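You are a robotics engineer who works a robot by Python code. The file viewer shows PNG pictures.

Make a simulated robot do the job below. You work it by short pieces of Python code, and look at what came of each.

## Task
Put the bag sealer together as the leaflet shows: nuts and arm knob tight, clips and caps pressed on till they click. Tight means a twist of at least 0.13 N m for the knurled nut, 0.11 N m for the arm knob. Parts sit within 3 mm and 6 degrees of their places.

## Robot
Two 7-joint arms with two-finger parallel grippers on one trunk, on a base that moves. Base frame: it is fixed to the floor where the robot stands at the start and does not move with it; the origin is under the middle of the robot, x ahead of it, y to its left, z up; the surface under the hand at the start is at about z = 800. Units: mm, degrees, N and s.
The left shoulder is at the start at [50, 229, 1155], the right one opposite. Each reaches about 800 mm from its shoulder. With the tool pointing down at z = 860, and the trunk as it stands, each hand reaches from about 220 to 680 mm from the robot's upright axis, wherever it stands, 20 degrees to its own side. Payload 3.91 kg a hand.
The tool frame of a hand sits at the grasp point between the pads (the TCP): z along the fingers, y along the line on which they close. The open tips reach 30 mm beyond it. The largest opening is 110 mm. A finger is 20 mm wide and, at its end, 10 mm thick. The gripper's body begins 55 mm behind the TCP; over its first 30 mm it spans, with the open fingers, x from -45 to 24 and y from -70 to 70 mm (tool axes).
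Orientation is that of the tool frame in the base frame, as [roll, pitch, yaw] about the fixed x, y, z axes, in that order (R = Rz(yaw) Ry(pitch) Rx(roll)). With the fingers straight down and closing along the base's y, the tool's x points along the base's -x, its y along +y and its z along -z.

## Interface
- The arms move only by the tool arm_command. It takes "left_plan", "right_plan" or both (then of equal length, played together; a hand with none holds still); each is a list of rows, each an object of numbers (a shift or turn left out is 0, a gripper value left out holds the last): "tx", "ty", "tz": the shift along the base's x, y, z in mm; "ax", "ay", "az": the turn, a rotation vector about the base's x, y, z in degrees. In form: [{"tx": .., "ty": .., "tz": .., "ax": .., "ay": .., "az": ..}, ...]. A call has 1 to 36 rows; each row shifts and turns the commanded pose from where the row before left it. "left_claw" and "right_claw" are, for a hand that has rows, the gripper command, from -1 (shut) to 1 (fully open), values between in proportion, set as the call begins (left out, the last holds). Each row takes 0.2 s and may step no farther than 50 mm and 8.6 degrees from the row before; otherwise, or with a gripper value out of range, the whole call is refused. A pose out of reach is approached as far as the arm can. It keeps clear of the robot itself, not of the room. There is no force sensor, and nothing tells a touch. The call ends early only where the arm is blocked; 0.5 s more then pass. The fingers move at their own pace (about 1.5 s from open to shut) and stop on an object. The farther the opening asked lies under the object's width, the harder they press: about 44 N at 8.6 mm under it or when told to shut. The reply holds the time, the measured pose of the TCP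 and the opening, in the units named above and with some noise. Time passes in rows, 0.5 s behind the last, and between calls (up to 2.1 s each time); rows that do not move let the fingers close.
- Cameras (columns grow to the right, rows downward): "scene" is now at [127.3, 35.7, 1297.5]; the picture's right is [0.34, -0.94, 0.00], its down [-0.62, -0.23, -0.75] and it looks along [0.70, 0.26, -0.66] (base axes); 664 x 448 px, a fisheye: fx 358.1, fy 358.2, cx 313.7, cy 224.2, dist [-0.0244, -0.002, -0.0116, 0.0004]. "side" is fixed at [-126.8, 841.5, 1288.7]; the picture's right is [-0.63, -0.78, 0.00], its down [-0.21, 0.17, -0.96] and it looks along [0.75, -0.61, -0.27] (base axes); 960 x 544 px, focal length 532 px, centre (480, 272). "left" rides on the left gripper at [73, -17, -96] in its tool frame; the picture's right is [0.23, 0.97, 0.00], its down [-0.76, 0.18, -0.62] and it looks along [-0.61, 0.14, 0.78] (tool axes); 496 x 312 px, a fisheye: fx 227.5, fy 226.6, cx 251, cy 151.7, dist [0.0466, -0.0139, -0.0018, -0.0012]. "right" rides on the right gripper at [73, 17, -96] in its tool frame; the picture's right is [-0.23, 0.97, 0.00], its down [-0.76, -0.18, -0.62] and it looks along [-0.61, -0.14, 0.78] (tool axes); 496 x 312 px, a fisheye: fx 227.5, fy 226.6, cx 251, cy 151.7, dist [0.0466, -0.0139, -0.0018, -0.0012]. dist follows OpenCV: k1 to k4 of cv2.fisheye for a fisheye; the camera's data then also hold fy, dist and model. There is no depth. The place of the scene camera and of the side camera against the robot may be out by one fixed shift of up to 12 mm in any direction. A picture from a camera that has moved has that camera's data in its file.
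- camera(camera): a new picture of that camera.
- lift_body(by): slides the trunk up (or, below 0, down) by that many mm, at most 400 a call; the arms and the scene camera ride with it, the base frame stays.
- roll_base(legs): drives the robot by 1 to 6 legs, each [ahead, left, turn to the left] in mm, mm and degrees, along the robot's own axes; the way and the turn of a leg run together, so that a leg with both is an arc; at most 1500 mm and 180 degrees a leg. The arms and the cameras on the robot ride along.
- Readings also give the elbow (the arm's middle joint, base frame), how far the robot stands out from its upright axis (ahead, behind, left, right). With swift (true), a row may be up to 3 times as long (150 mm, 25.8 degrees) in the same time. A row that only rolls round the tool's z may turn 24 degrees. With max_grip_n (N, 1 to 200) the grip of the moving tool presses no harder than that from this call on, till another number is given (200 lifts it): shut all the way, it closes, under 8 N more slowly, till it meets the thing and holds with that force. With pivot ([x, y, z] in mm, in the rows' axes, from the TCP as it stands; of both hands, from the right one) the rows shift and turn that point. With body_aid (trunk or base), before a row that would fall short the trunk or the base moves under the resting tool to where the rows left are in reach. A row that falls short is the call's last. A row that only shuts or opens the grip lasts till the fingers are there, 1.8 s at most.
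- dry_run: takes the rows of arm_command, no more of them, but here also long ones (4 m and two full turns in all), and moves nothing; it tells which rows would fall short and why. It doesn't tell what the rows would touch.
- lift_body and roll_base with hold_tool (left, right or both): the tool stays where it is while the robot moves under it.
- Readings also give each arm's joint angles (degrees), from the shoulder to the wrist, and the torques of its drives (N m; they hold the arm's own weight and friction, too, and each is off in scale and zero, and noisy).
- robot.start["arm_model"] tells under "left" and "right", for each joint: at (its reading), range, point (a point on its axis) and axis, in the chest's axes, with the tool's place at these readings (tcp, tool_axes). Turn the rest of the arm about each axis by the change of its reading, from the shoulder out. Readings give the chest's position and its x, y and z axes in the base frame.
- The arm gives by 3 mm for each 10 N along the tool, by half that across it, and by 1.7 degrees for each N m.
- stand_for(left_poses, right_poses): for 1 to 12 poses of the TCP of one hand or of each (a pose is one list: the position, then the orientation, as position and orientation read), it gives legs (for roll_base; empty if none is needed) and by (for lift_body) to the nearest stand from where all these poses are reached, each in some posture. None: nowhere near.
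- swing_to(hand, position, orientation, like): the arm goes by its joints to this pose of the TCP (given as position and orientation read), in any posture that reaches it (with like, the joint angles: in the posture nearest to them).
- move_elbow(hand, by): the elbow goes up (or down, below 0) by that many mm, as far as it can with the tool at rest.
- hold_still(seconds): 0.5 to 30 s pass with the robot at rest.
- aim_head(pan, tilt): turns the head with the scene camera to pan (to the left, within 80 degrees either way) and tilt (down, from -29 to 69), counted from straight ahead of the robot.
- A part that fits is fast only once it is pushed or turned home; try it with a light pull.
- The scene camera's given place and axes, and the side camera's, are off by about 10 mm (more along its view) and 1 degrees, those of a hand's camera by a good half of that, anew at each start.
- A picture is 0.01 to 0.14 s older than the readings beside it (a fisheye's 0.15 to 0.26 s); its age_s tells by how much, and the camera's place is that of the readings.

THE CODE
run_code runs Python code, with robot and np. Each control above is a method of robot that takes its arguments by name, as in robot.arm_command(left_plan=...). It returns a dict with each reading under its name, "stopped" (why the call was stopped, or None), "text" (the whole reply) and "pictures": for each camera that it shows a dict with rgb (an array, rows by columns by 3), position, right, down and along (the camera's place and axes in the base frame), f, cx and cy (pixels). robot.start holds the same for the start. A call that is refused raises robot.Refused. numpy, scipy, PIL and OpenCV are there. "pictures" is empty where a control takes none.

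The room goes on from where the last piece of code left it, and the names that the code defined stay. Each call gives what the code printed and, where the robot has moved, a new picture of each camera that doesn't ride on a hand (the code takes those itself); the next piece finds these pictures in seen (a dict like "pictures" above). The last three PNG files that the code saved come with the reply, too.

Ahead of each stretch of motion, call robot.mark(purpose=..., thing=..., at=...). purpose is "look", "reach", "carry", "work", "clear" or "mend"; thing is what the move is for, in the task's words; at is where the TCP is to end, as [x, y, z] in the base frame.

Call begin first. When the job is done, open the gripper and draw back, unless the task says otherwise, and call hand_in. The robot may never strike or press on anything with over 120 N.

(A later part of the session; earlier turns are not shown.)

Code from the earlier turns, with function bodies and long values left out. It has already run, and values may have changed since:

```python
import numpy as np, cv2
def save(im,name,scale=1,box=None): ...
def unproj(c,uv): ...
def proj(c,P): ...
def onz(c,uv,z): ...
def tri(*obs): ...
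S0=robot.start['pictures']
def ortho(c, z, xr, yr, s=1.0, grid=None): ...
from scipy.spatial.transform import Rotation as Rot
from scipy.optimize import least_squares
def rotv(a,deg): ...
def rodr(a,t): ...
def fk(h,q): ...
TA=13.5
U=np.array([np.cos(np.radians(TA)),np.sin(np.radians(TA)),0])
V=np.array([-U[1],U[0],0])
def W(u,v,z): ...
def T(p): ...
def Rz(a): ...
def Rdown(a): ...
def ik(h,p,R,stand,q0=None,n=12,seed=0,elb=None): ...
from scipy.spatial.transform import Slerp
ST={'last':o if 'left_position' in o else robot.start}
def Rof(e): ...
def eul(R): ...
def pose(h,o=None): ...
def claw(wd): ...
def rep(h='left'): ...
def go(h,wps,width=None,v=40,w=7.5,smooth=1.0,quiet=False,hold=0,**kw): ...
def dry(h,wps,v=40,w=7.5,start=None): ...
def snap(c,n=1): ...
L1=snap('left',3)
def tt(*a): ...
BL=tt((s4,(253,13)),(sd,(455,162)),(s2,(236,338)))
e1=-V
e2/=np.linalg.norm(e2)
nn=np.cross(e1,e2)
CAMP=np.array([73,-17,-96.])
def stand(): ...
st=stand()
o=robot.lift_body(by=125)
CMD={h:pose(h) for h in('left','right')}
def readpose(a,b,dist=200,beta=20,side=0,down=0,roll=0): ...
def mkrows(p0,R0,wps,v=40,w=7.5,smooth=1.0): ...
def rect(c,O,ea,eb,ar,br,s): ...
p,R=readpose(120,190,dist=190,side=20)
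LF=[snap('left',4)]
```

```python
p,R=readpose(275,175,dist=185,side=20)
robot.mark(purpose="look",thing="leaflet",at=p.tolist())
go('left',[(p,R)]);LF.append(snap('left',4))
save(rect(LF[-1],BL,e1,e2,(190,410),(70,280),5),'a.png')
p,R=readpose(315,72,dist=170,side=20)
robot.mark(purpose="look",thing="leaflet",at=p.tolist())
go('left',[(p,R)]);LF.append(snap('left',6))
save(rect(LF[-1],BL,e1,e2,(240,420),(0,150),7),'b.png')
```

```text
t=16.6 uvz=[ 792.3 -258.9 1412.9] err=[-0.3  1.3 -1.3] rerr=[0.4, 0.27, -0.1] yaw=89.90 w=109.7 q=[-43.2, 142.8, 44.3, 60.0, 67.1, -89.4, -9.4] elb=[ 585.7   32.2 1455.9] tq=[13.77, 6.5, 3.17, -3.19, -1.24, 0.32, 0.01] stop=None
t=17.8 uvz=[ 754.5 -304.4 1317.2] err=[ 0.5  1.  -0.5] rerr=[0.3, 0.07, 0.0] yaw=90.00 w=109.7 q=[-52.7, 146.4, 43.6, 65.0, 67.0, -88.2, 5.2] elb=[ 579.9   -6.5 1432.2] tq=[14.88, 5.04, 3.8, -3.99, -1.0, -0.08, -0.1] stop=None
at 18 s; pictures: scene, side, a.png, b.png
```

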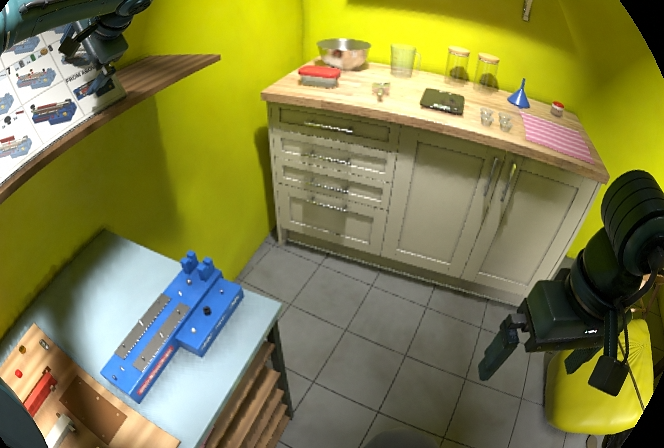

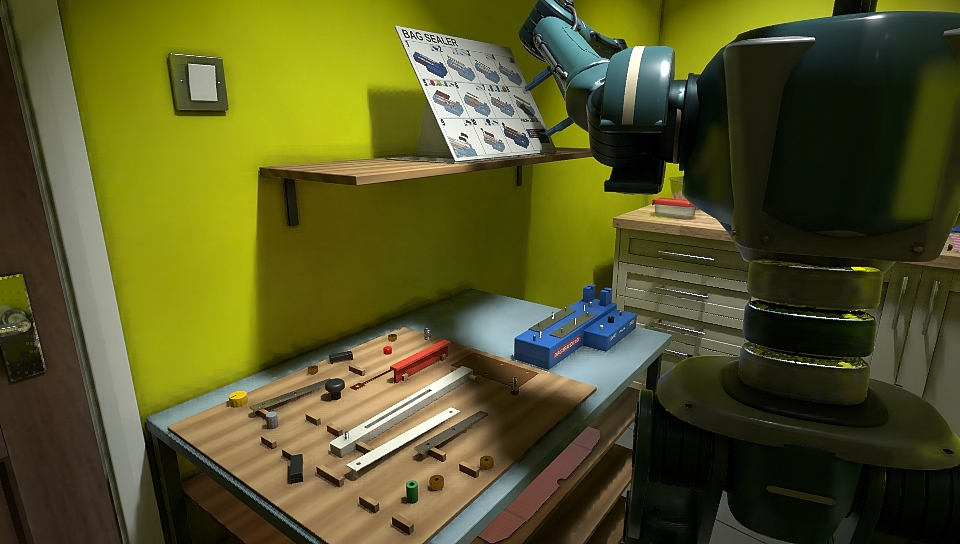

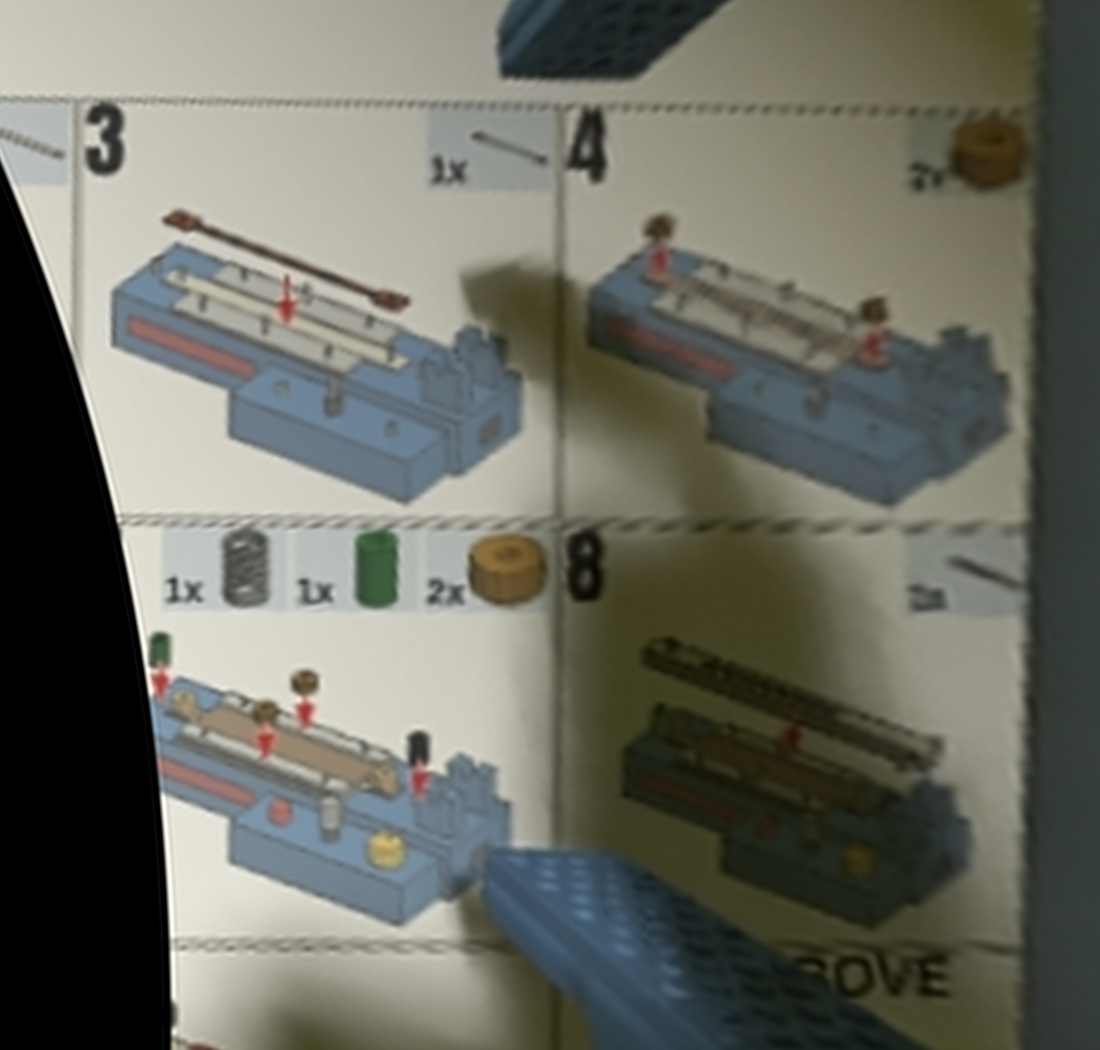

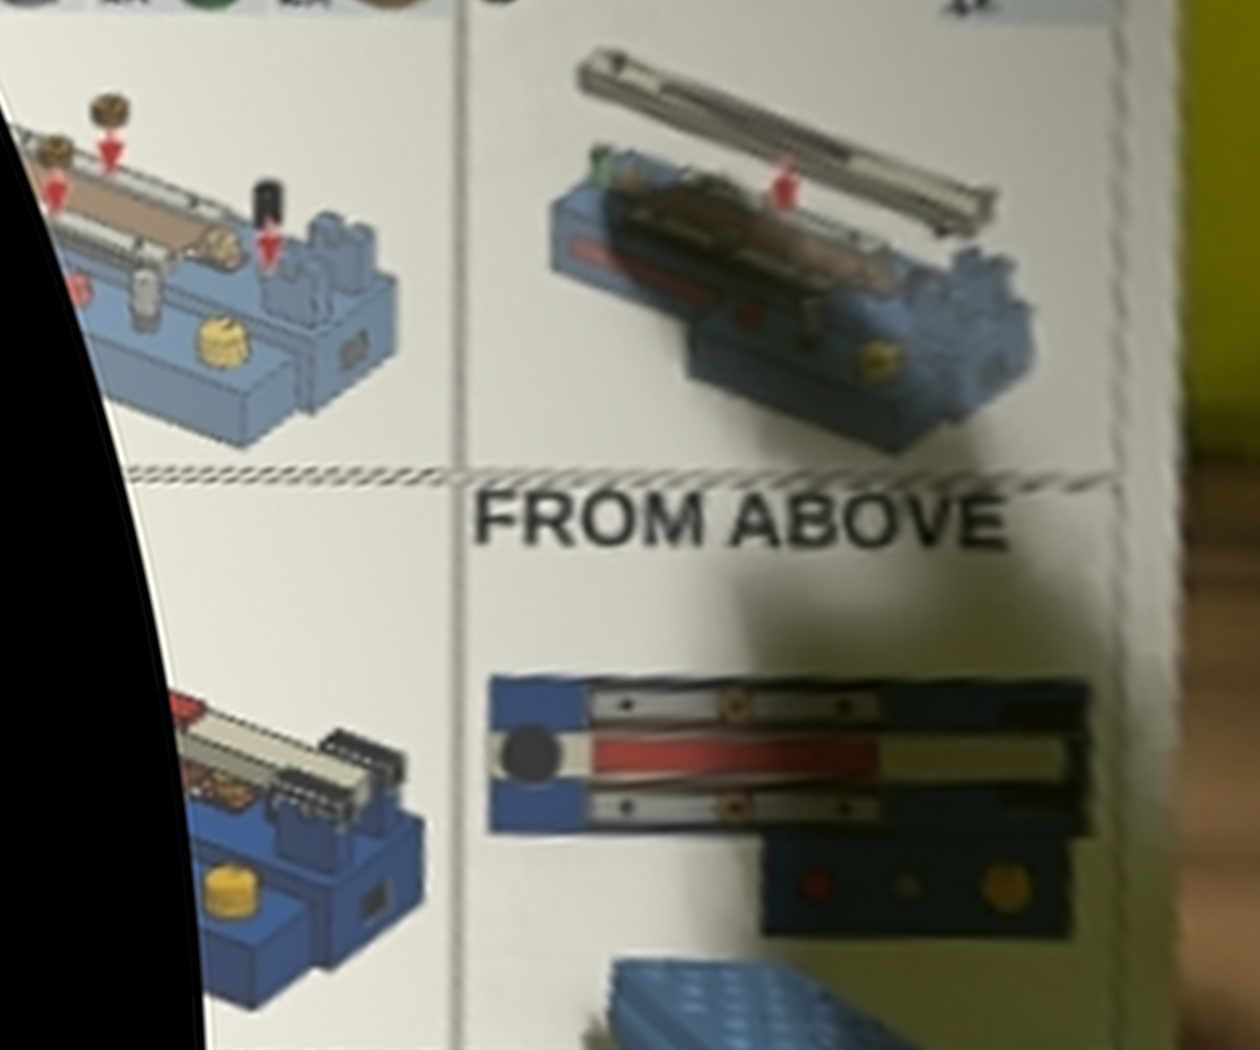

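```python
def snapf(c,n):
    ps=[robot.camera(camera=c)['pictures'][c] for _ in range(n)]
    p=dict(ps[-1]);p['rgb']=np.mean([x['rgb'] for x in ps],0).astype(np.float32)
    for k in('position','right','down','along'): p[k]=np.mean([x[k] for x in ps],0)
    return p
def enh(a,g=0.6,hi=99.5):
    a=np.clip(a.astype(float),0,None);a=a/np.percentile(a,hi);return (np.clip(a,0,1)**g*255).astype(np.uint8)
f=snapf('left',12)
A=enh(rect(f,BL,e1,e2,(345,400),(12,56),14),0.6,85);B=enh(rect(f,BL,e1,e2,(262,302),(88,132),14),1)
save(np.hstack([A,B]),'a.png')
p,R=readpose(185,72,dist=175,side=20)
robot.mark(purpose="look",thing="leaflet",at=p.tolist())
go('left',[(p,R)]);LF.append(snapf('left',5))
save(enh(rect(LF[-1],BL,e1,e2,(110,310),(0,150),6.5),0.6),'b.png')
p,R=readpose(50,95,dist=180,side=20)
robot.mark(purpose="look",thing="leaflet",at=p.tolist())
go('left',[(p,R)]);LF.append(snapf('left',5))
save(enh(rect(LF[-1],BL,e1,e2,(-5,160),(0,190),6.5),0.6),'c.png')
```

```text
t=19.2 uvz=[ 749.6 -172.8 1320.7] err=[-0.3  0.9  0.7] rerr=[0.2, 0.07, -0.2] yaw=89.80 w=109.7 q=[-31.6, 124.4, 36.8, 99.8, 59.5, -98.6, 10.2] elb=[ 633.5  121.3 1428.7] tq=[9.18, 10.59, 4.74, -3.05, -0.96, -0.34, 0.0] stop=None
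t=20.8 uvz=[ 757.2  -35.  1341.8] err=[ 0.1  1.9 -0.5] rerr=[0.2, 0.17, -0.2] yaw=89.80 w=109.7 q=[13.5, 99.5, 13.4, 119.6, 47.6, -113.8, -8.2] elb=[ 658.   241.9 1333.2] tq=[4.72, 14.63, 4.98, -1.86, -0.88, 0.22, 0.04] stop=None
at 21 s; pictures: scene, side, a.png, b.png, c.png
```

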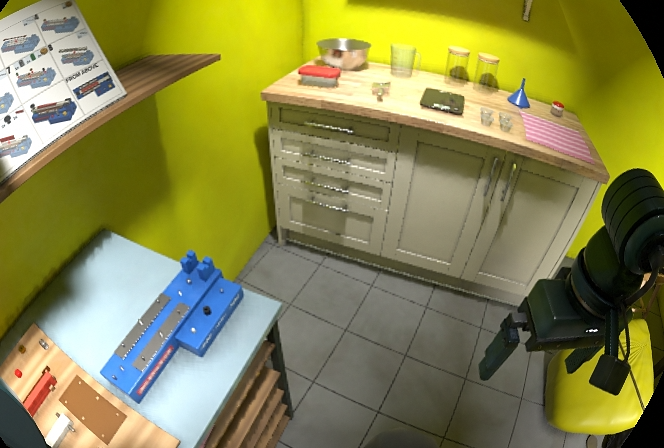

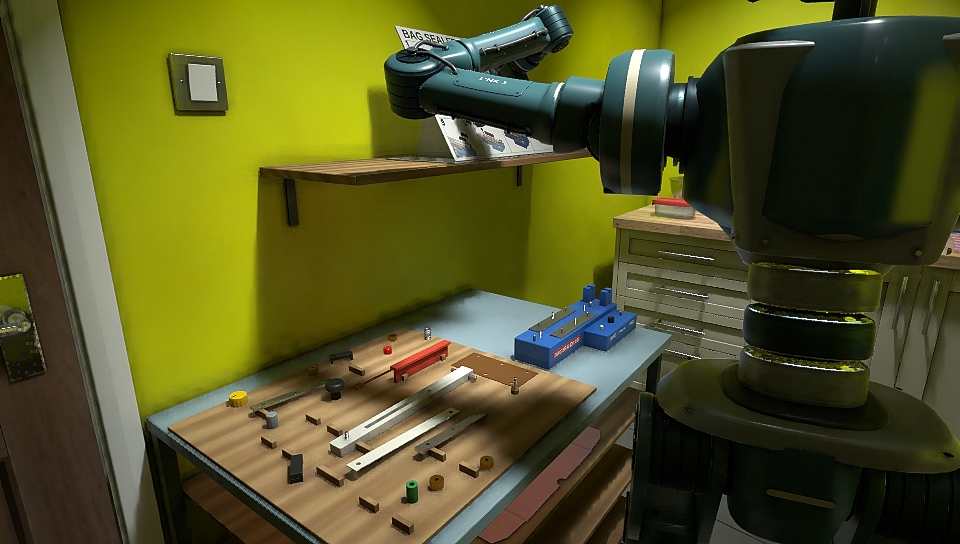

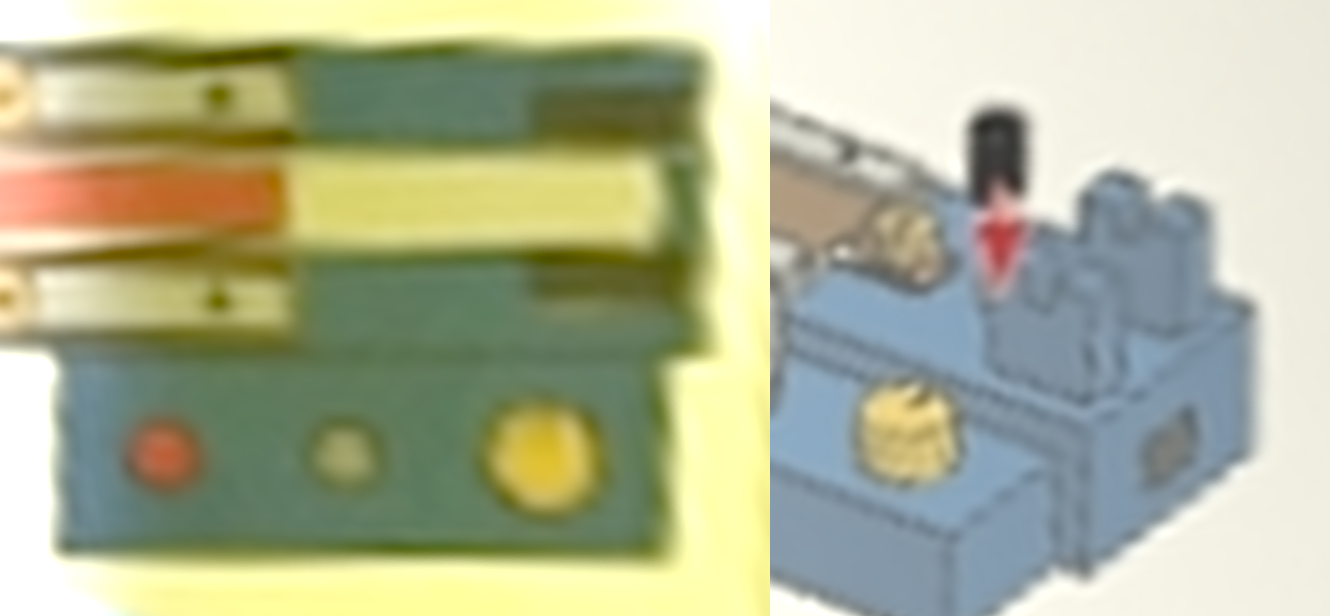

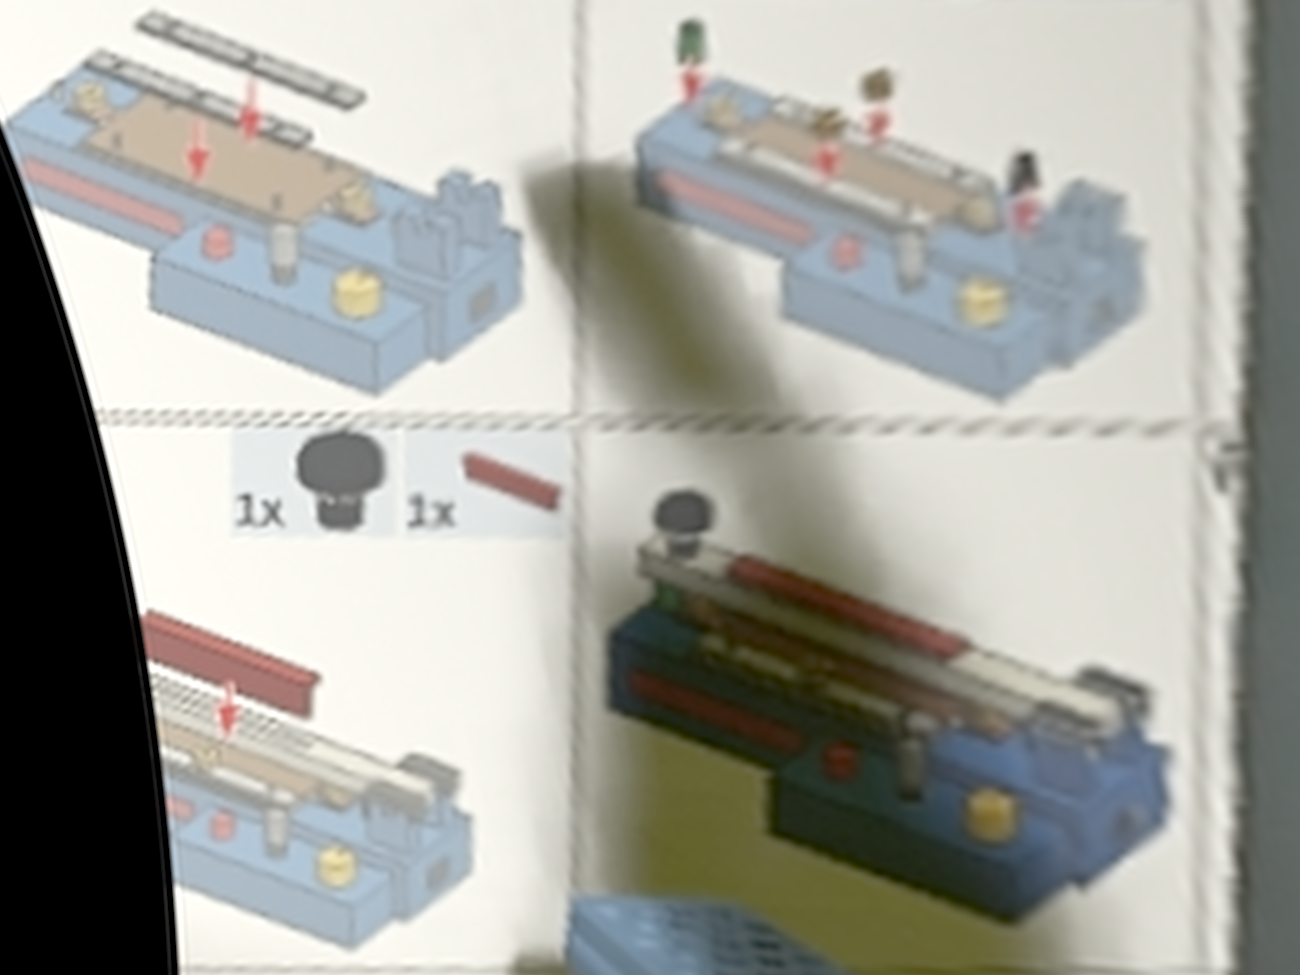

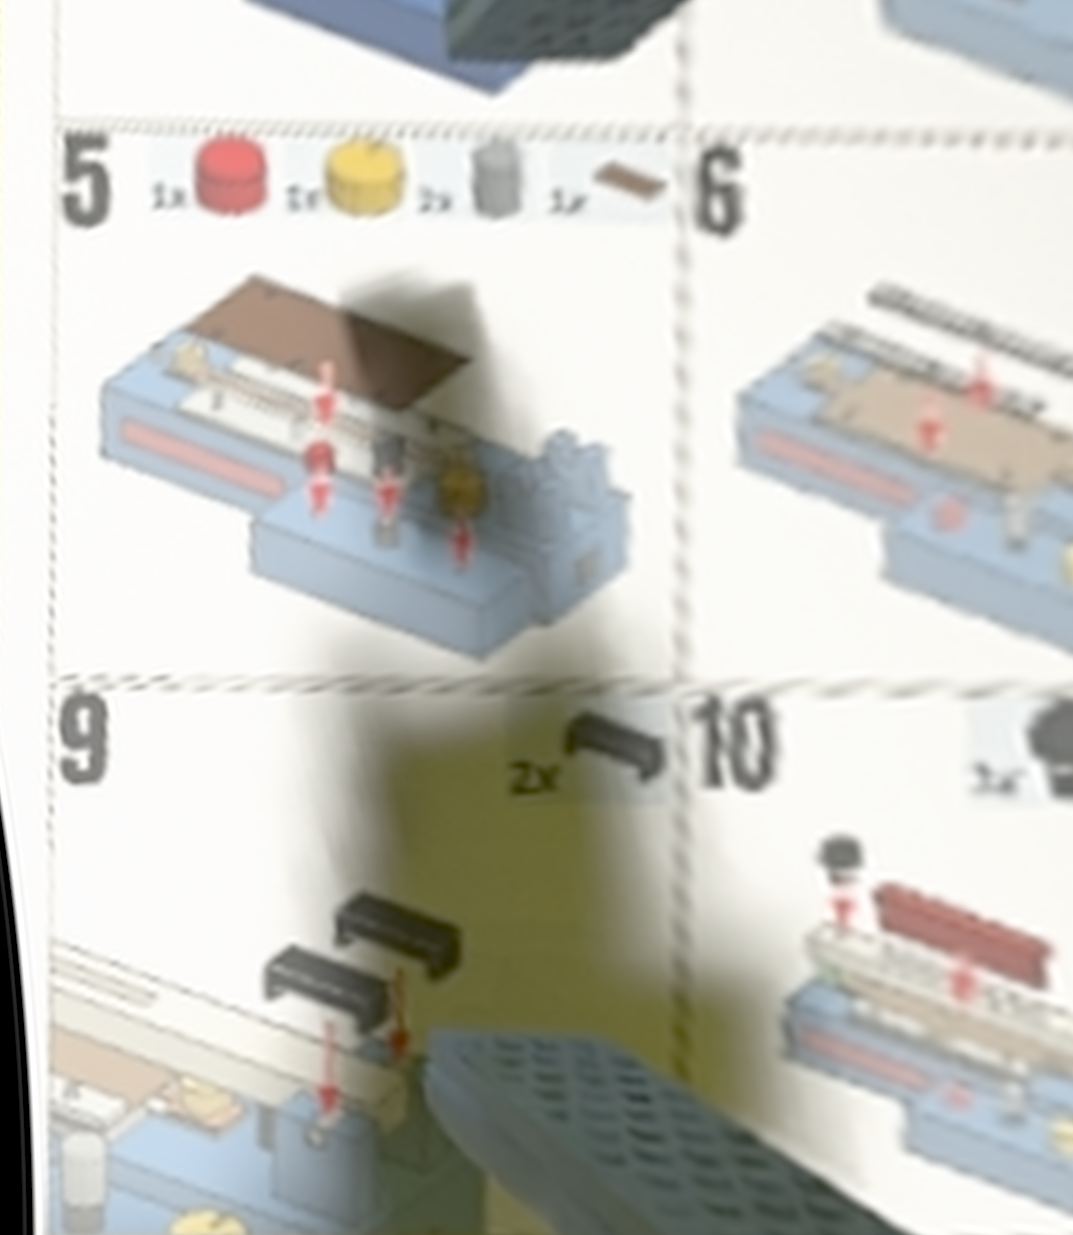

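```python
Rm=Slerp([0,1],Rot.from_matrix([CMD['left'][1],Rdown(90)]))
wps=[(W(660,-55,1310),Rm(0.25).as_matrix()),(W(590,-70,1160),Rdown(90)),(W(590,-70,1000),Rdown(90))]
dry('left',wps)
robot.mark(purpose="look",thing="sealer base, on the way to the fuse",at=wps[-1][0].tolist())
go('left',wps)
PICS={}
def pic(name,n=4,h='left'):
    p=snapf(h,n);p['w']=ST['last'].get(h+'_width');PICS[name]=p;return p
def u8(a): return np.clip(a,0,255).astype(np.uint8)
PICS['L1']=L1;PICS['L0']=S0['left']
f=pic('b1');save(u8(f['rgb']),'a.png',3,(50,0,496,220))
```

```text
every row is in reach
t=24.2 uvz=[587.2 -67.8 998.4] err=[-2.8  2.2 -1.6] rerr=[-0.2, 0.2, -0.1] yaw=89.90 w=109.7 q=[-35.6, 105.0, 9.7, 121.6, 86.7, -60.6, 22.6] elb=[ 672.1  182.7 1333.1] tq=[7.11, 10.05, 4.42, 0.2, 0.15, -0.12, -0.03] stop=None
at 24 s; pictures: scene, side, a.png
```

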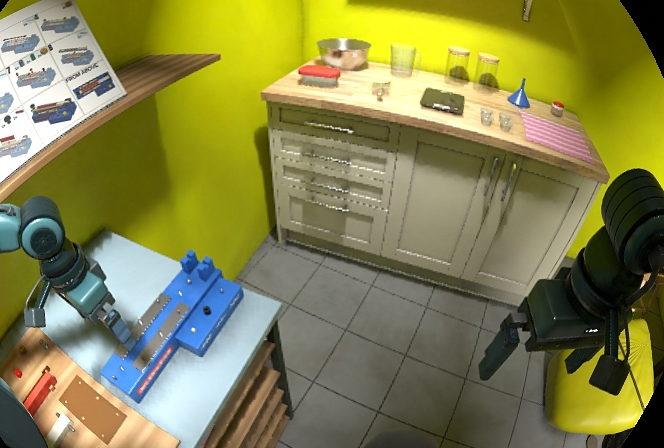

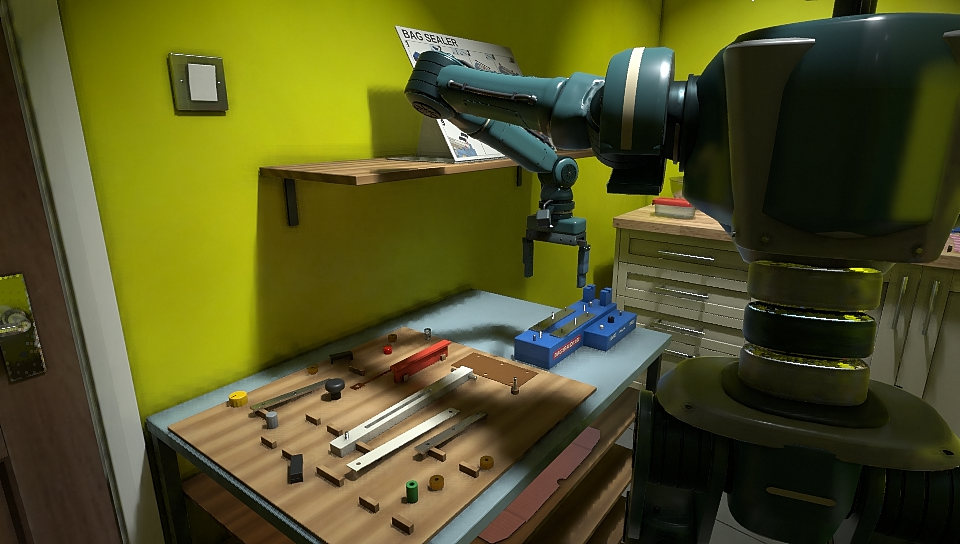

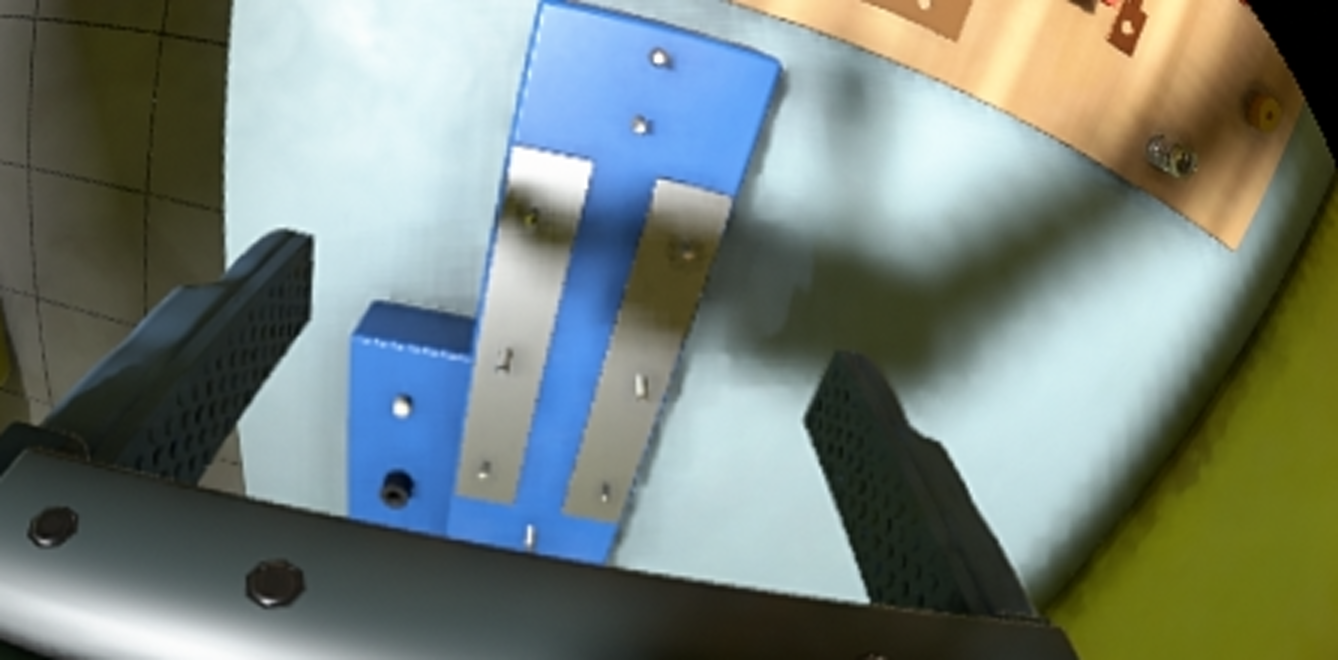

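```python
def camR(c): return np.array([c['right'],c['down'],c['along']]).T
# nominal mount from the given numbers and the start pictures
Rs=[]
for c,o in((S0['left'],robot.start),):
    Rs.append(Rof(o['left_orientation']).T@camR(c))
al=-CAMP*np.array([1,1,1]);print(Rs[0].T.round(4).tolist())
al=-CAMP/np.linalg.norm(CAMP);print(al.round(4).tolist())
def drive(u,v,h,**kw):
    x,y,hd=ST['last']['robot x, y, heading']
    d=W(u,v,0)-np.array([x,y,0]);th=h+TA-hd
    b=Rz(-th/2-hd)@d/np.sinc(np.radians(th/2)/np.pi)
    o=robot.roll_base(legs=[[float(b[0]),float(b[1]),float(th)]],**kw);ST['last']=o
    for k in CMD: CMD[k]=pose(k)
    x,y,hd=o['robot x, y, heading'];print('base',T([x,y,0])[:2],hd-TA,'chest z',o['chest position'][2],o['stopped']);rep();return o
print(T(f['position']-Rdown(90)@CAMP))
robot.mark(purpose="reach",thing="fuse",at=W(590,110,998).tolist())
o=drive(105,-40,-32)
f=pic('f1');save(u8(f['rgb']),'a.png',3,(0,0,496,220))
```

```text
[[0.2262, 0.974, 0.002], [-0.7615, 0.1781, -0.6232], [-0.6074, 0.1395, 0.7821]]
[-0.5994, 0.1396, 0.7882]
[587.5 -69.5 998.5]
base [100.1 -45. ] -32.8 chest z 1279.2 None
t=26.4 uvz=[586.5  93.5 999.4] err=[0. 0. 0.] rerr=[0.0, 0.0, 0.0] yaw=131.40 w=109.7 q=[-35.3, 104.8, 9.6, 121.6, 86.7, -60.8, 22.4] elb=[ 481.9  337.2 1336.3] tq=[6.35, 11.04, 4.6, 0.07, 0.09, 0.0, 0.01] stop=None
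at 26 s; pictures: scene, side, a.png
```

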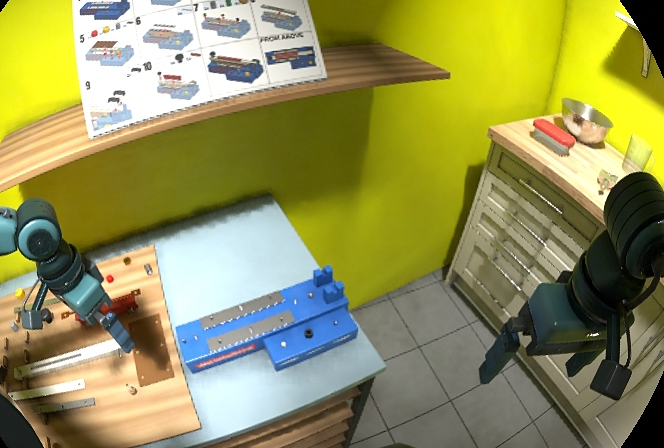

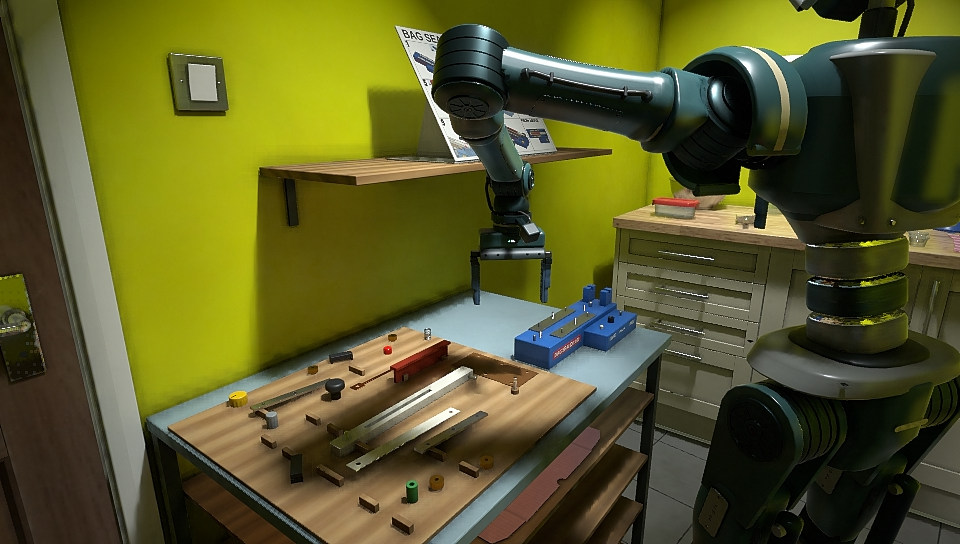

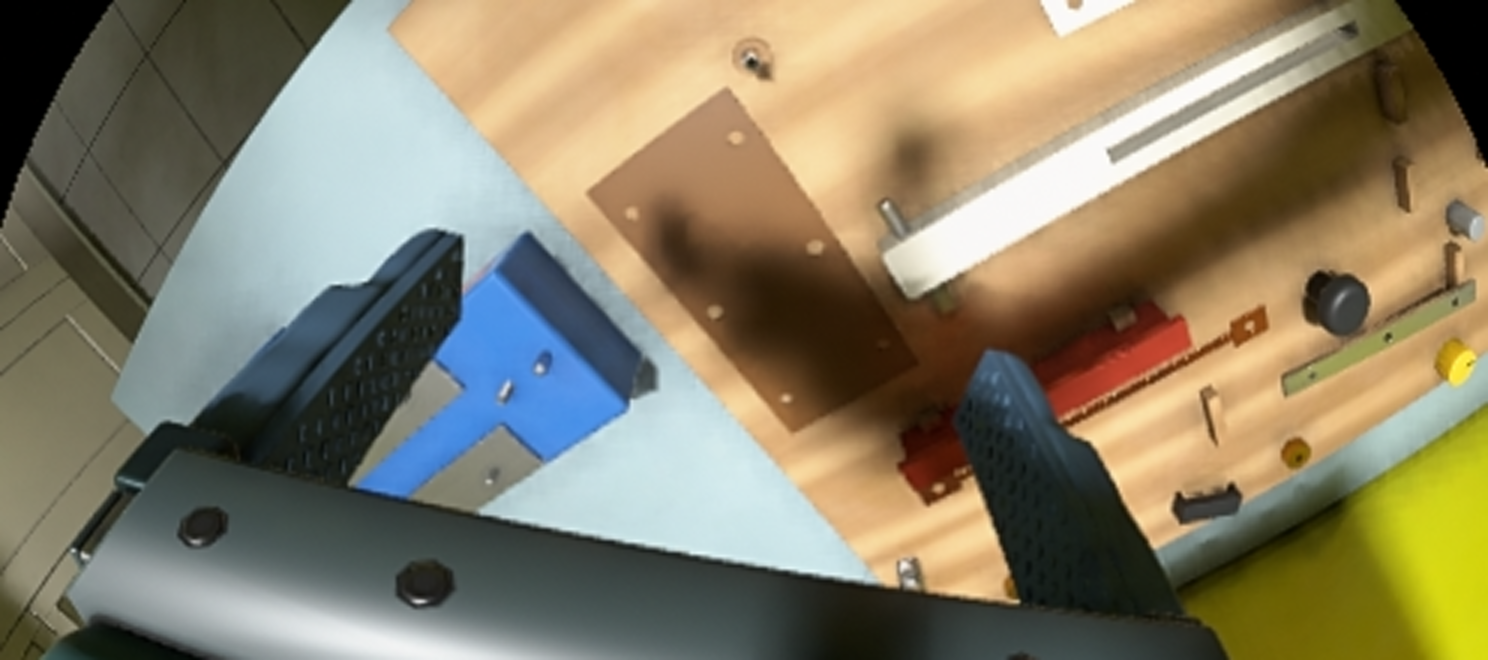

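```python
CAL={'left':np.zeros(6),'right':np.zeros(6),'scene':np.zeros(6),'side':np.zeros(6)}
def fix(c,k='left',d=None):
    d=CAL[k] if d is None else d
    R=camR(c);u_,s_,v_=np.linalg.svd(R);R=u_@v_
    R2=R@Rot.from_rotvec(np.radians(d[3:6])).as_matrix()
    c2=dict(c);c2['position']=c['position']+R@d[:3];c2['right'],c2['down'],c2['along']=R2.T
    return c2
def top(c,z,ur,vr,s=3,grid=10,k='left',g=1,hi=None,raw=False):
    # picture up = +u, picture right = -v
    im=rect(fix(c,k),W(0,0,z),-V,U,(-vr[1],-vr[0]),ur,s)
    if raw: return im
    im=enh(im,g,hi) if hi else u8(im)
    im=np.ascontiguousarray(im)
    if grid:
        for x in np.arange(np.ceil(ur[0]/grid)*grid,ur[1],grid):
            r=int(round((ur[1]-x)*s)); cv2.line(im,(0,r),(8,r),(255,0,255),1); cv2.putText(im,str(int(x)),(10,r+4),0,0.38,(255,0,255),1)
        for y in np.arange(np.ceil(vr[0]/grid)*grid,vr[1],grid):
            q=int(round((vr[1]-y)*s)); cv2.line(im,(q,0),(q,8),(255,0,255),1); cv2.putText(im,str(int(y)),(q-12,20),0,0.38,(255,0,255),1)
    return im
def tile(ims,n):
    h=max(i.shape[0] for i in ims);w=max(i.shape[1] for i in ims)
    ims=[np.pad(i,((0,h-i.shape[0]+3),(0,w-i.shape[1]+3),(0,0))) for i in ims]
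    while len(ims)%n: ims.append(np.zeros_like(ims[0]))
    return np.vstack([np.hstack(ims[i:i+n]) for i in range(0,len(ims),n)])
save(tile([top(PICS[k],808,(420,950),(-20,260),1.3,50) for k in('L0','L1','b1','f1')],4),'a.png')
save(tile([top(PICS[k],862,(490,680),(-380,10),2,20) for k in('L1','b1','f1')],2),'b.png')
```

```text
at 26 s; pictures: a.png, b.png
```

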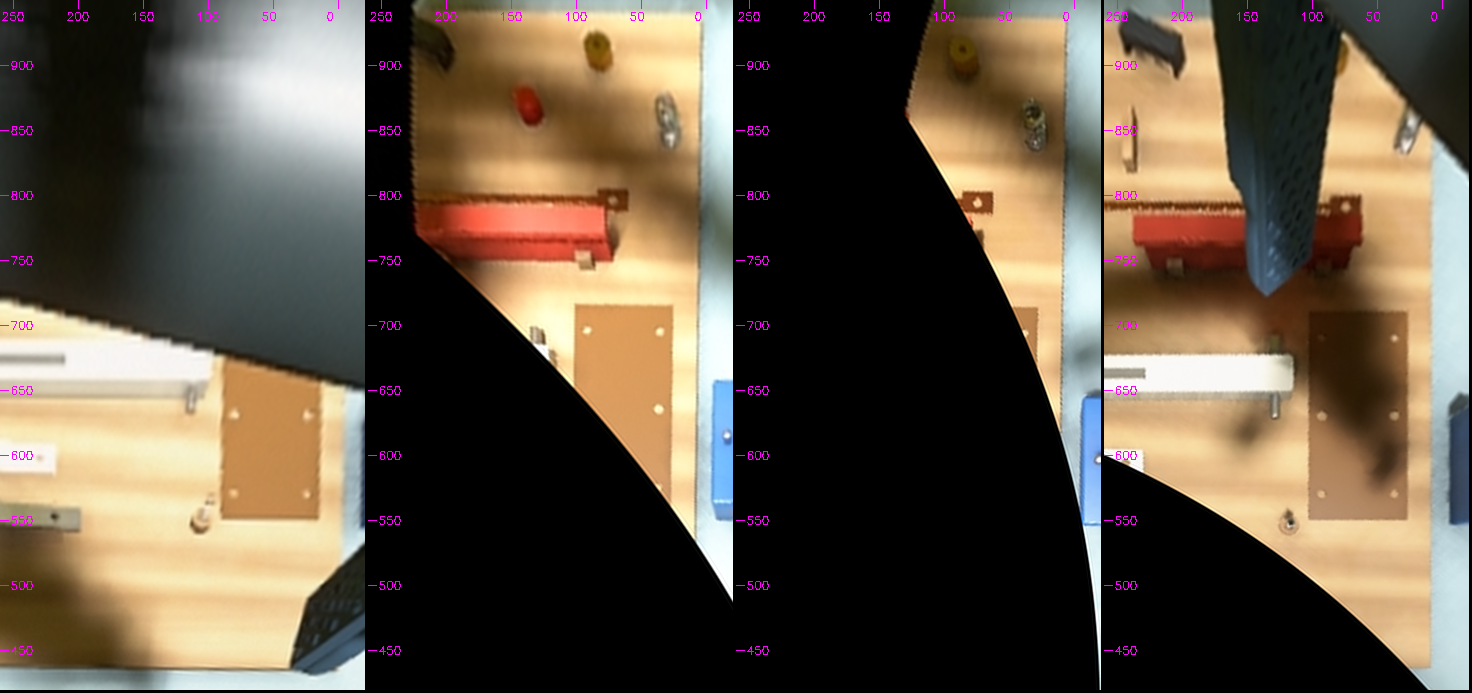

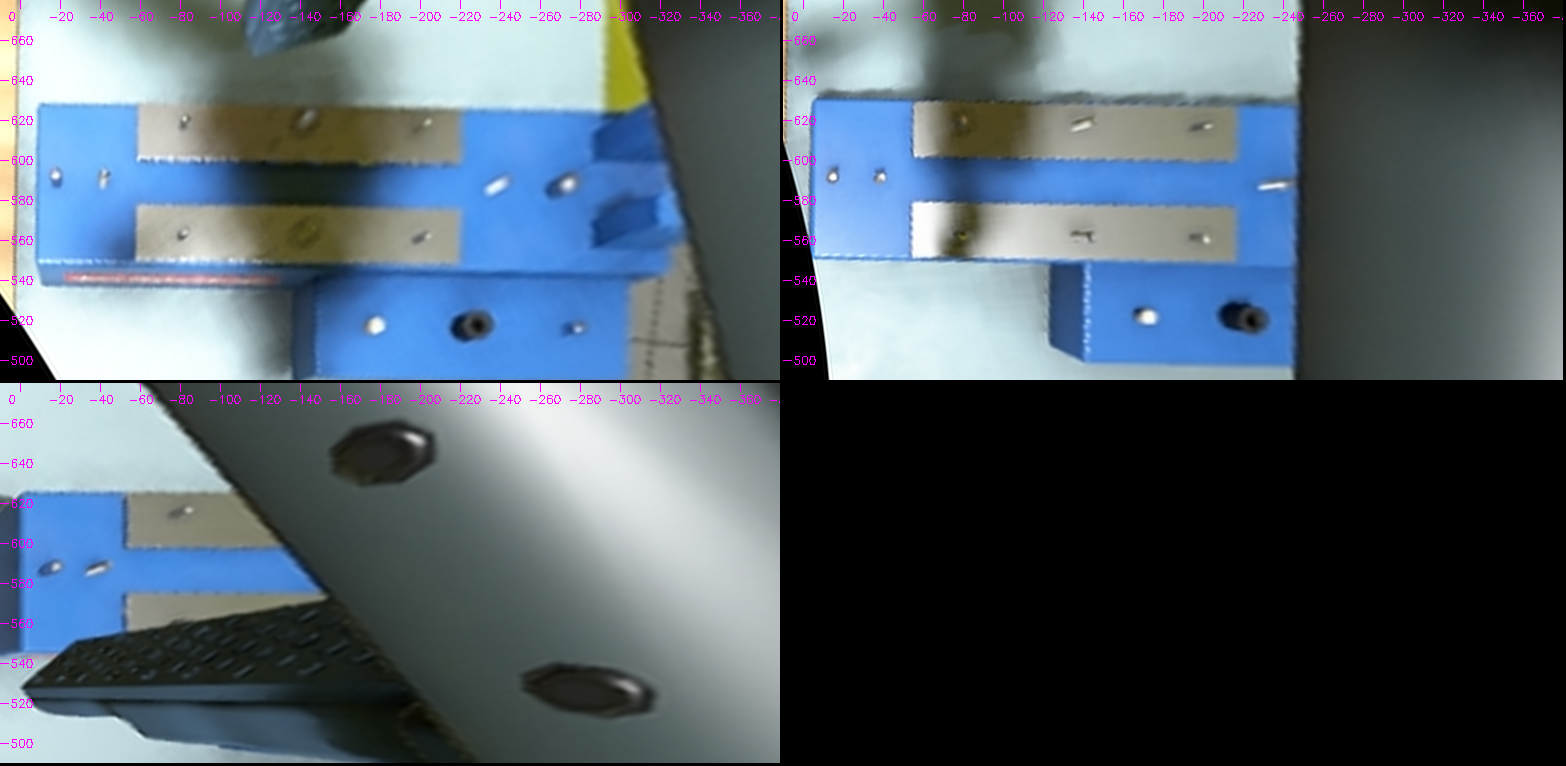

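```python
from scipy.ndimage import map_coordinates, gaussian_filter1d
def samp(c,uv):
    im=c['rgb'].astype(np.float32)
    return np.stack([map_coordinates(im[...,i],[uv[:,1],uv[:,0]],order=1,mode='nearest') for i in range(3)],-1)
def free_mask(c,uv):
    # inside picture and above the gripper body (hand cameras)
    h,w=c['rgb'].shape[:2]
    ok=(uv[:,0]>2)&(uv[:,0]<w-3)&(uv[:,1]>1.5)&(uv[:,1]<h-3)
    if w==496: ok&=(np.hypot(uv[:,0]-248,uv[:,1]-156)<255)
    return ok
def edges(c,P,N,Tn,S=3.0,minamp=12,proj_col=None,half=1.0):
    # c: corrected camera; P,N,Tn world points, in-plane normals, tangents -> measured pixel, image normal, ok, offset mm
    s=np.arange(-S-1.5,S+1.5001,0.1);n=len(P)
    prof=0
    for t in(-half,0,half):
        Q=P[:,None,:]+s[None,:,None]*N[:,None,:]+t*Tn[:,None,:]
        prof=prof+samp(c,proj(c,Q.reshape(-1,3))).reshape(n,len(s),3)/3
    uv=proj(c,P);t2=proj(c,P+Tn*0.5)-uv;t2/=np.linalg.norm(t2,axis=1)[:,None];n2=np.c_[-t2[:,1],t2[:,0]]
    k=np.abs(((proj(c,P+N*0.5)-uv)*n2).sum(1))*2
    off=np.zeros(n);amp=np.zeros(n);sel=np.abs(s)<=S
    for i in range(n):
        g=gaussian_filter1d(prof[i],max(0.7/k[i],0.3)/0.1,axis=0,order=1,mode='nearest')/0.1/k[i]
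        m=np.linalg.norm(g,axis=1) if proj_col is None else g@np.array(proj_col,float)
        j=np.argmax(np.where(sel,m,-1e9));off[i]=s[j];amp[i]=m[j]*2
        if abs(s[j])>S-0.15: amp[i]=0
    M=proj(c,P+off[:,None]*N)
    return M,n2,(amp>minamp)&free_mask(c,M),off
def frame(u,v,z,th):
    # local x along +u (turned by th), local y along +v
    R=Rz(TA+th);return W(u,v,z),R
def rectpts(a,b,step=4,inset=3,sides='FBLR',cx=0,cy=0,z=0):
    P=[];N=[];Tn=[]
    for sd_,(ax,sg) in dict(F=(0,-1),B=(0,1),L=(1,1),R=(1,-1)).items():
        if sd_ not in sides: continue
        for t in np.linspace(-1,1,int(step)):
            p=np.zeros(3);n=np.zeros(3);tn=np.zeros(3)
            p[ax]=sg*(a,b)[ax]/2;p[1-ax]=t*((b,a)[ax]/2-inset);n[ax]=sg;tn[1-ax]=1
            P.append(p+[cx,cy,z]);N.append(n);Tn.append(tn)
    return np.array(P),np.array(N),np.array(Tn)
def circpts(cx,cy,r,z=0,n=12,a0=0,a1=360):
    a=np.radians(np.linspace(a0,a1,n,endpoint=(a1-a0)<360));N=np.c_[np.cos(a),np.sin(a),0*a]
    return N*r+[cx,cy,z],N,np.c_[-np.sin(a),np.cos(a),0*a]
def cat(*L): return tuple(np.vstack([l[i] for l in L]) for i in range(3))
def place(m,fr): o,R=fr;return m[0]@R.T+o,m[1]@R.T,m[2]@R.T
# rough hand-picked features (ortho coordinates read above)
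def px(k,u,v,z): return proj(PICS[k],W(u,v,z))[0]
def A(i,x,y): return 950-y/1.3, 260-(x-i*368)/1.3
def B(i,x,y): return 680-(y-(383 if i==2 else 0))/2, 10-(x-(783 if i==1 else 0))/2
obs=[]
for n,k,i,x,y in [('h1','L0',0,233,494),('h2','L0',0,306,494),('h3','L0',0,234,415),('h4','L0',0,307,415),
                  ('h5','L1',1,587,330),('h6','L1',1,660,332),('h4','L1',1,658,409),('wt','L1',1,613,201),('wt','b1',2,978,203),('wt','f1',3,1346,206),
                  ('h1','f1',3,1322,494),('h2','f1',3,1394,494),('h3','f1',3,1322,415),('h4','f1',3,1394,415),('h5','f1',3,1323,338),('h6','f1',3,1395,338),
                  ('bc','L1',1,702,11),('c6','L1',1,673,306),('c6','b1',2,1038,308),('c6','f1',3,1407,312)]:
    obs.append((n,k,px(k,*A(i,x,y),808)))
for n,k,i,x,y in [('p1','L1',0,137,162),('p1','b1',1,913,157),('p1','f1',2,125,548),('p2','L1',0,137,204),('p2','b1',1,912,202),('p2','f1',2,125,592),
                  ('p3','L1',0,462,165),('p3','b1',1,1237,162),('p4','L1',0,462,209),('p4','b1',1,1237,206)]:
    obs.append((n,k,px(k,*B(i,x,y),862)))
names=sorted({n for n,_,_ in obs if sum(m==n for m,_,_ in obs)>1});obs=[o for o in obs if o[0] in names]
X0=[onz(PICS[[o for o in obs if o[0]==n][0][1]],[o for o in obs if o[0]==n][0][2],862 if n[0]=='p' else 808)[0][:2] for n in names]
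def res(x):
    r=[]
    for n,k,m in obs:
        i=names.index(n);r+=list(proj(fix(PICS[k],d=x[:6]),[x[8+2*i],x[9+2*i],x[7] if n[0]=='p' else x[6]])[0]-m)
    return np.r_[np.array(r)/0.5,x[:3]/5,x[3:6]/0.7]
s=least_squares(res,np.r_[np.zeros(6),808,862,np.ravel(X0)]);print(s.x[:8].round(2).tolist(),np.sqrt(np.mean(s.fun[:-6]**2))*.5)
print(np.sqrt(np.diag(np.linalg.inv(s.jac.T@s.jac)))[:8].round(2).tolist())
for i,n in enumerate(names): print(n,T([s.x[8+2*i],s.x[9+2*i],0])[:2])
CAL['left']=s.x[:6].copy()
save(u8(PICS['b1']['rgb']),'a.png',10,(110,65,180,135));save(u8(PICS['b1']['rgb']),'b.png',10,(300,100,370,170))
```

```text
[-6.71, -4.34, -3.48, -0.59, 2.38, -1.35, 817.28, 859.04] 0.42296461480929154
[1.62, 3.49, 4.1, 0.23, 0.24, 0.13, 5.29, 5.11]
c6 [706.9  36.7]
h1 [567.   95.5]
h2 [569.1  41.7]
h3 [626.4  97.7]
h4 [628.3  44.2]
h5 [685.3 100.5]
h6 [687.   46.1]
p1 [601.6 -51.6]
p2 [579.2 -52.3]
p3 [ 606.4 -217.3]
p4 [ 583.9 -218. ]
wt [785.5  86. ]
at 26 s; pictures: a.png, b.png
```

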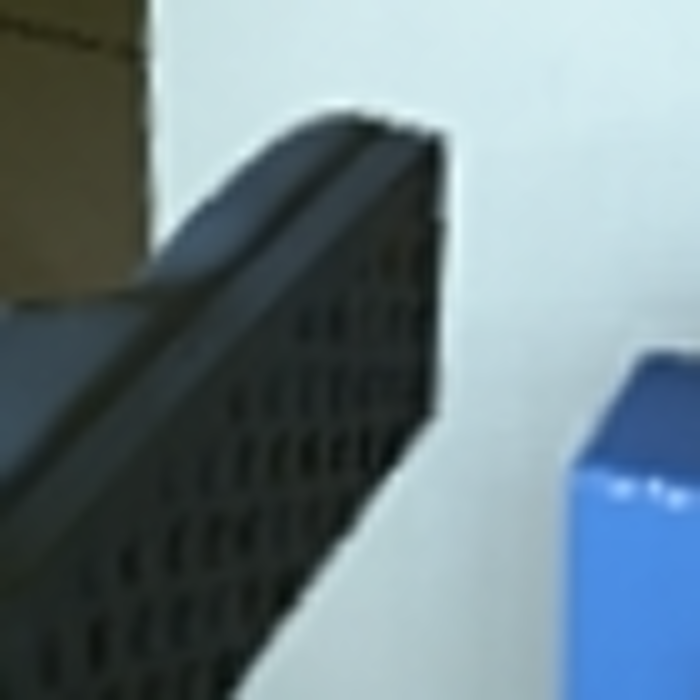

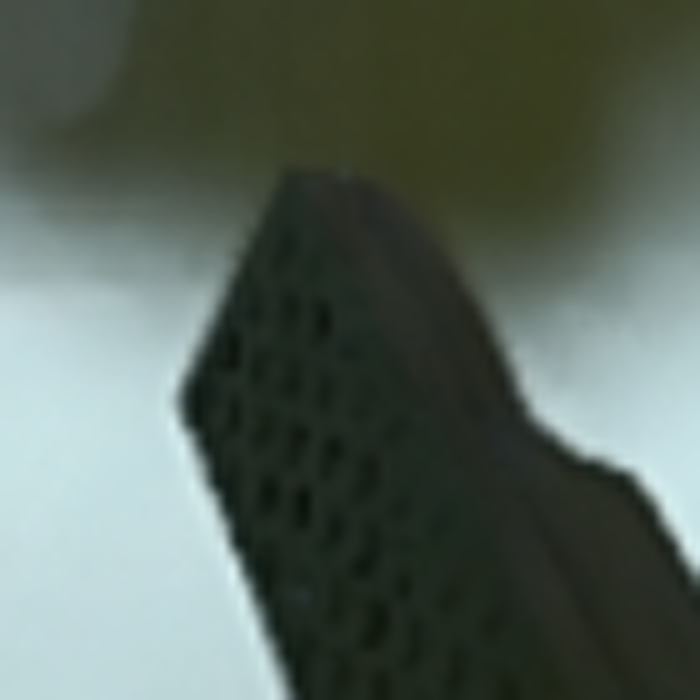

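```python
def nomR():
    al=np.array([-0.6074,0.1395,0.7821]);return None
# mount rotation: average of picture pose against read pose
o=ST['last'];MR=Rof(o['left_orientation']).T@camR(PICS['f1']);print(MR.T.round(4).tolist())
MR0=Rof(robot.start['left_orientation']).T@camR(S0['left'])
print(np.degrees(Rot.from_matrix(MR.T@MR0).as_rotvec()).round(3).tolist())
rt=np.array([17,73,0.]);rt/=np.linalg.norm(rt);print(rt.round(4).tolist())
toolcam=dict(S0['left']);toolcam['position']=CAMP.copy();toolcam['right'],toolcam['down'],toolcam['along']=MR.T
FP=np.array([[10,-54.85,30],[-10,-54.85,30],[10,54.85,30],[-10,54.85,30]]);FM=np.array([[153.95,77.85],[153.15,106.15],[328.35,116.55],[317.35,139.55]])
print(proj(toolcam,FP)-FM);print(proj(fix(toolcam),FP)-FM)
# leaflet matches
def lrect(c,d=np.zeros(6),s=2): return cv2.cvtColor(u8(rect(fix(c,d=d),BL,e1,e2,(0,420),(0,300),s)),cv2.COLOR_RGB2GRAY)
def handmask():
    m=np.zeros((312,496),np.uint8)
    cv2.fillPoly(m,[np.array([(32,4),(462,4),(490,100),(470,190),(398,198),(372,142),(340,110),(322,110),(312,140),(332,195),(125,157),(160,110),(160,70),(135,72),(60,130),(40,140),(10,130),(8,70)],np.int32)],255)
    return m
HM=handmask()
def lmask(c):
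    c2=dict(c);c2['rgb']=HM;return cv2.erode((rect(c2,BL,e1,e2,(0,420),(0,300),2)>250).astype(np.uint8),np.ones((29,29)))
def hp(g): g=np.log(g.astype(np.float32)+8);return cv2.GaussianBlur(g,(0,0),1.2)-cv2.GaussianBlur(g,(0,0),6)
G=[hp(lrect(c)) for c in LF];Mk=[lmask(c) for c in LF];lm=[]
for i in range(5):
  for j in range(i+1,5):
    m=Mk[i]&Mk[j];m[:40]=0;m[-40:]=0;m[:,:40]=0;m[:,-40:]=0
    if m.sum()<100: continue
    pts=cv2.goodFeaturesToTrack(G[i],40,0.03,14,mask=m,blockSize=13)
    if pts is None: continue
    for x,y in pts[:,0].astype(int):
        r=cv2.matchTemplate(G[j][y-34:y+35,x-34:x+35],G[i][y-14:y+15,x-14:x+15],cv2.TM_CCOEFF_NORMED)
        _,mx,_,(a,b)=cv2.minMaxLoc(r)
        if mx>0.8 and 0<a<40 and 0<b<40:
            da=(r[b,a-1]-r[b,a+1])/2/(r[b,a-1]-2*mx+r[b,a+1]);db=(r[b-1,a]-r[b+1,a])/2/(r[b-1,a]-2*mx+r[b+1,a])
            P1=BL+x/2*e1+(300-y/2)*e2;P2=BL+(x+a+da-20)/2*e1+(300-(y+b+db-20)/2)*e2
            lm.append((i,j,proj(fix(LF[i],d=np.zeros(6)),P1)[0],proj(fix(LF[j],d=np.zeros(6)),P2)[0]))
from collections import Counter
print(Counter((a,b) for a,b,_,_ in lm))
def lres(d,pl):
    n=Rot.from_rotvec(np.radians(pl[1]*e1+pl[2]*e2)).apply(nn);O=BL+nn*pl[0];cs=[fix(c,d=d) for c in LF];r=[]
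    for (i,j) in sorted({(a,b) for a,b,_,_ in lm}):
        m1=np.array([x[2] for x in lm if x[:2]==(i,j)]);m2=np.array([x[3] for x in lm if x[:2]==(i,j)])
        dd=unproj(cs[i],m1);P=cs[i]['position']+dd*(((O-cs[i]['position'])@n)/(dd@n))[:,None]
        r.append((proj(cs[j],P)-m2).ravel())
    return np.concatenate(r)
s=least_squares(lambda x:np.r_[lres(np.r_[0,0,0,x[:3]],x[3:])/0.3,x[:3]/3],np.zeros(6),loss='soft_l1')
print(s.x.round(2).tolist(),np.median(np.abs(s.fun))*.3,np.sqrt(np.diag(np.linalg.inv(s.jac.T@s.jac))).round(2).tolist())
```

```text
[[0.2285, 0.9736, 0.0005], [-0.7613, 0.1789, -0.6233], [-0.6069, 0.142, 0.7819]]
[0.006, -0.147, 0.05]
[0.2268, 0.9739, 0.0]
[[13.7 13.3]
 [13.6 12.2]
 [ 5.1  9. ]
 [ 4.6  8.7]]
[[17.2 16.5]
 [15.6 14.8]
 [ 3.3 15.8]
 [ 2.1 14.1]]
Counter({(0, 3): 39, (0, 4): 29, (1, 3): 21, (1, 2): 11, (3, 4): 8, (0, 1): 3})
[0.1, 1.99, 0.88, -7.84, 4.0, 2.82] 0.9578452254361309 [0.09, 0.13, 0.05, 0.79, 0.22, 0.12]
at 26 s; pictures: none, as the robot has not moved
```

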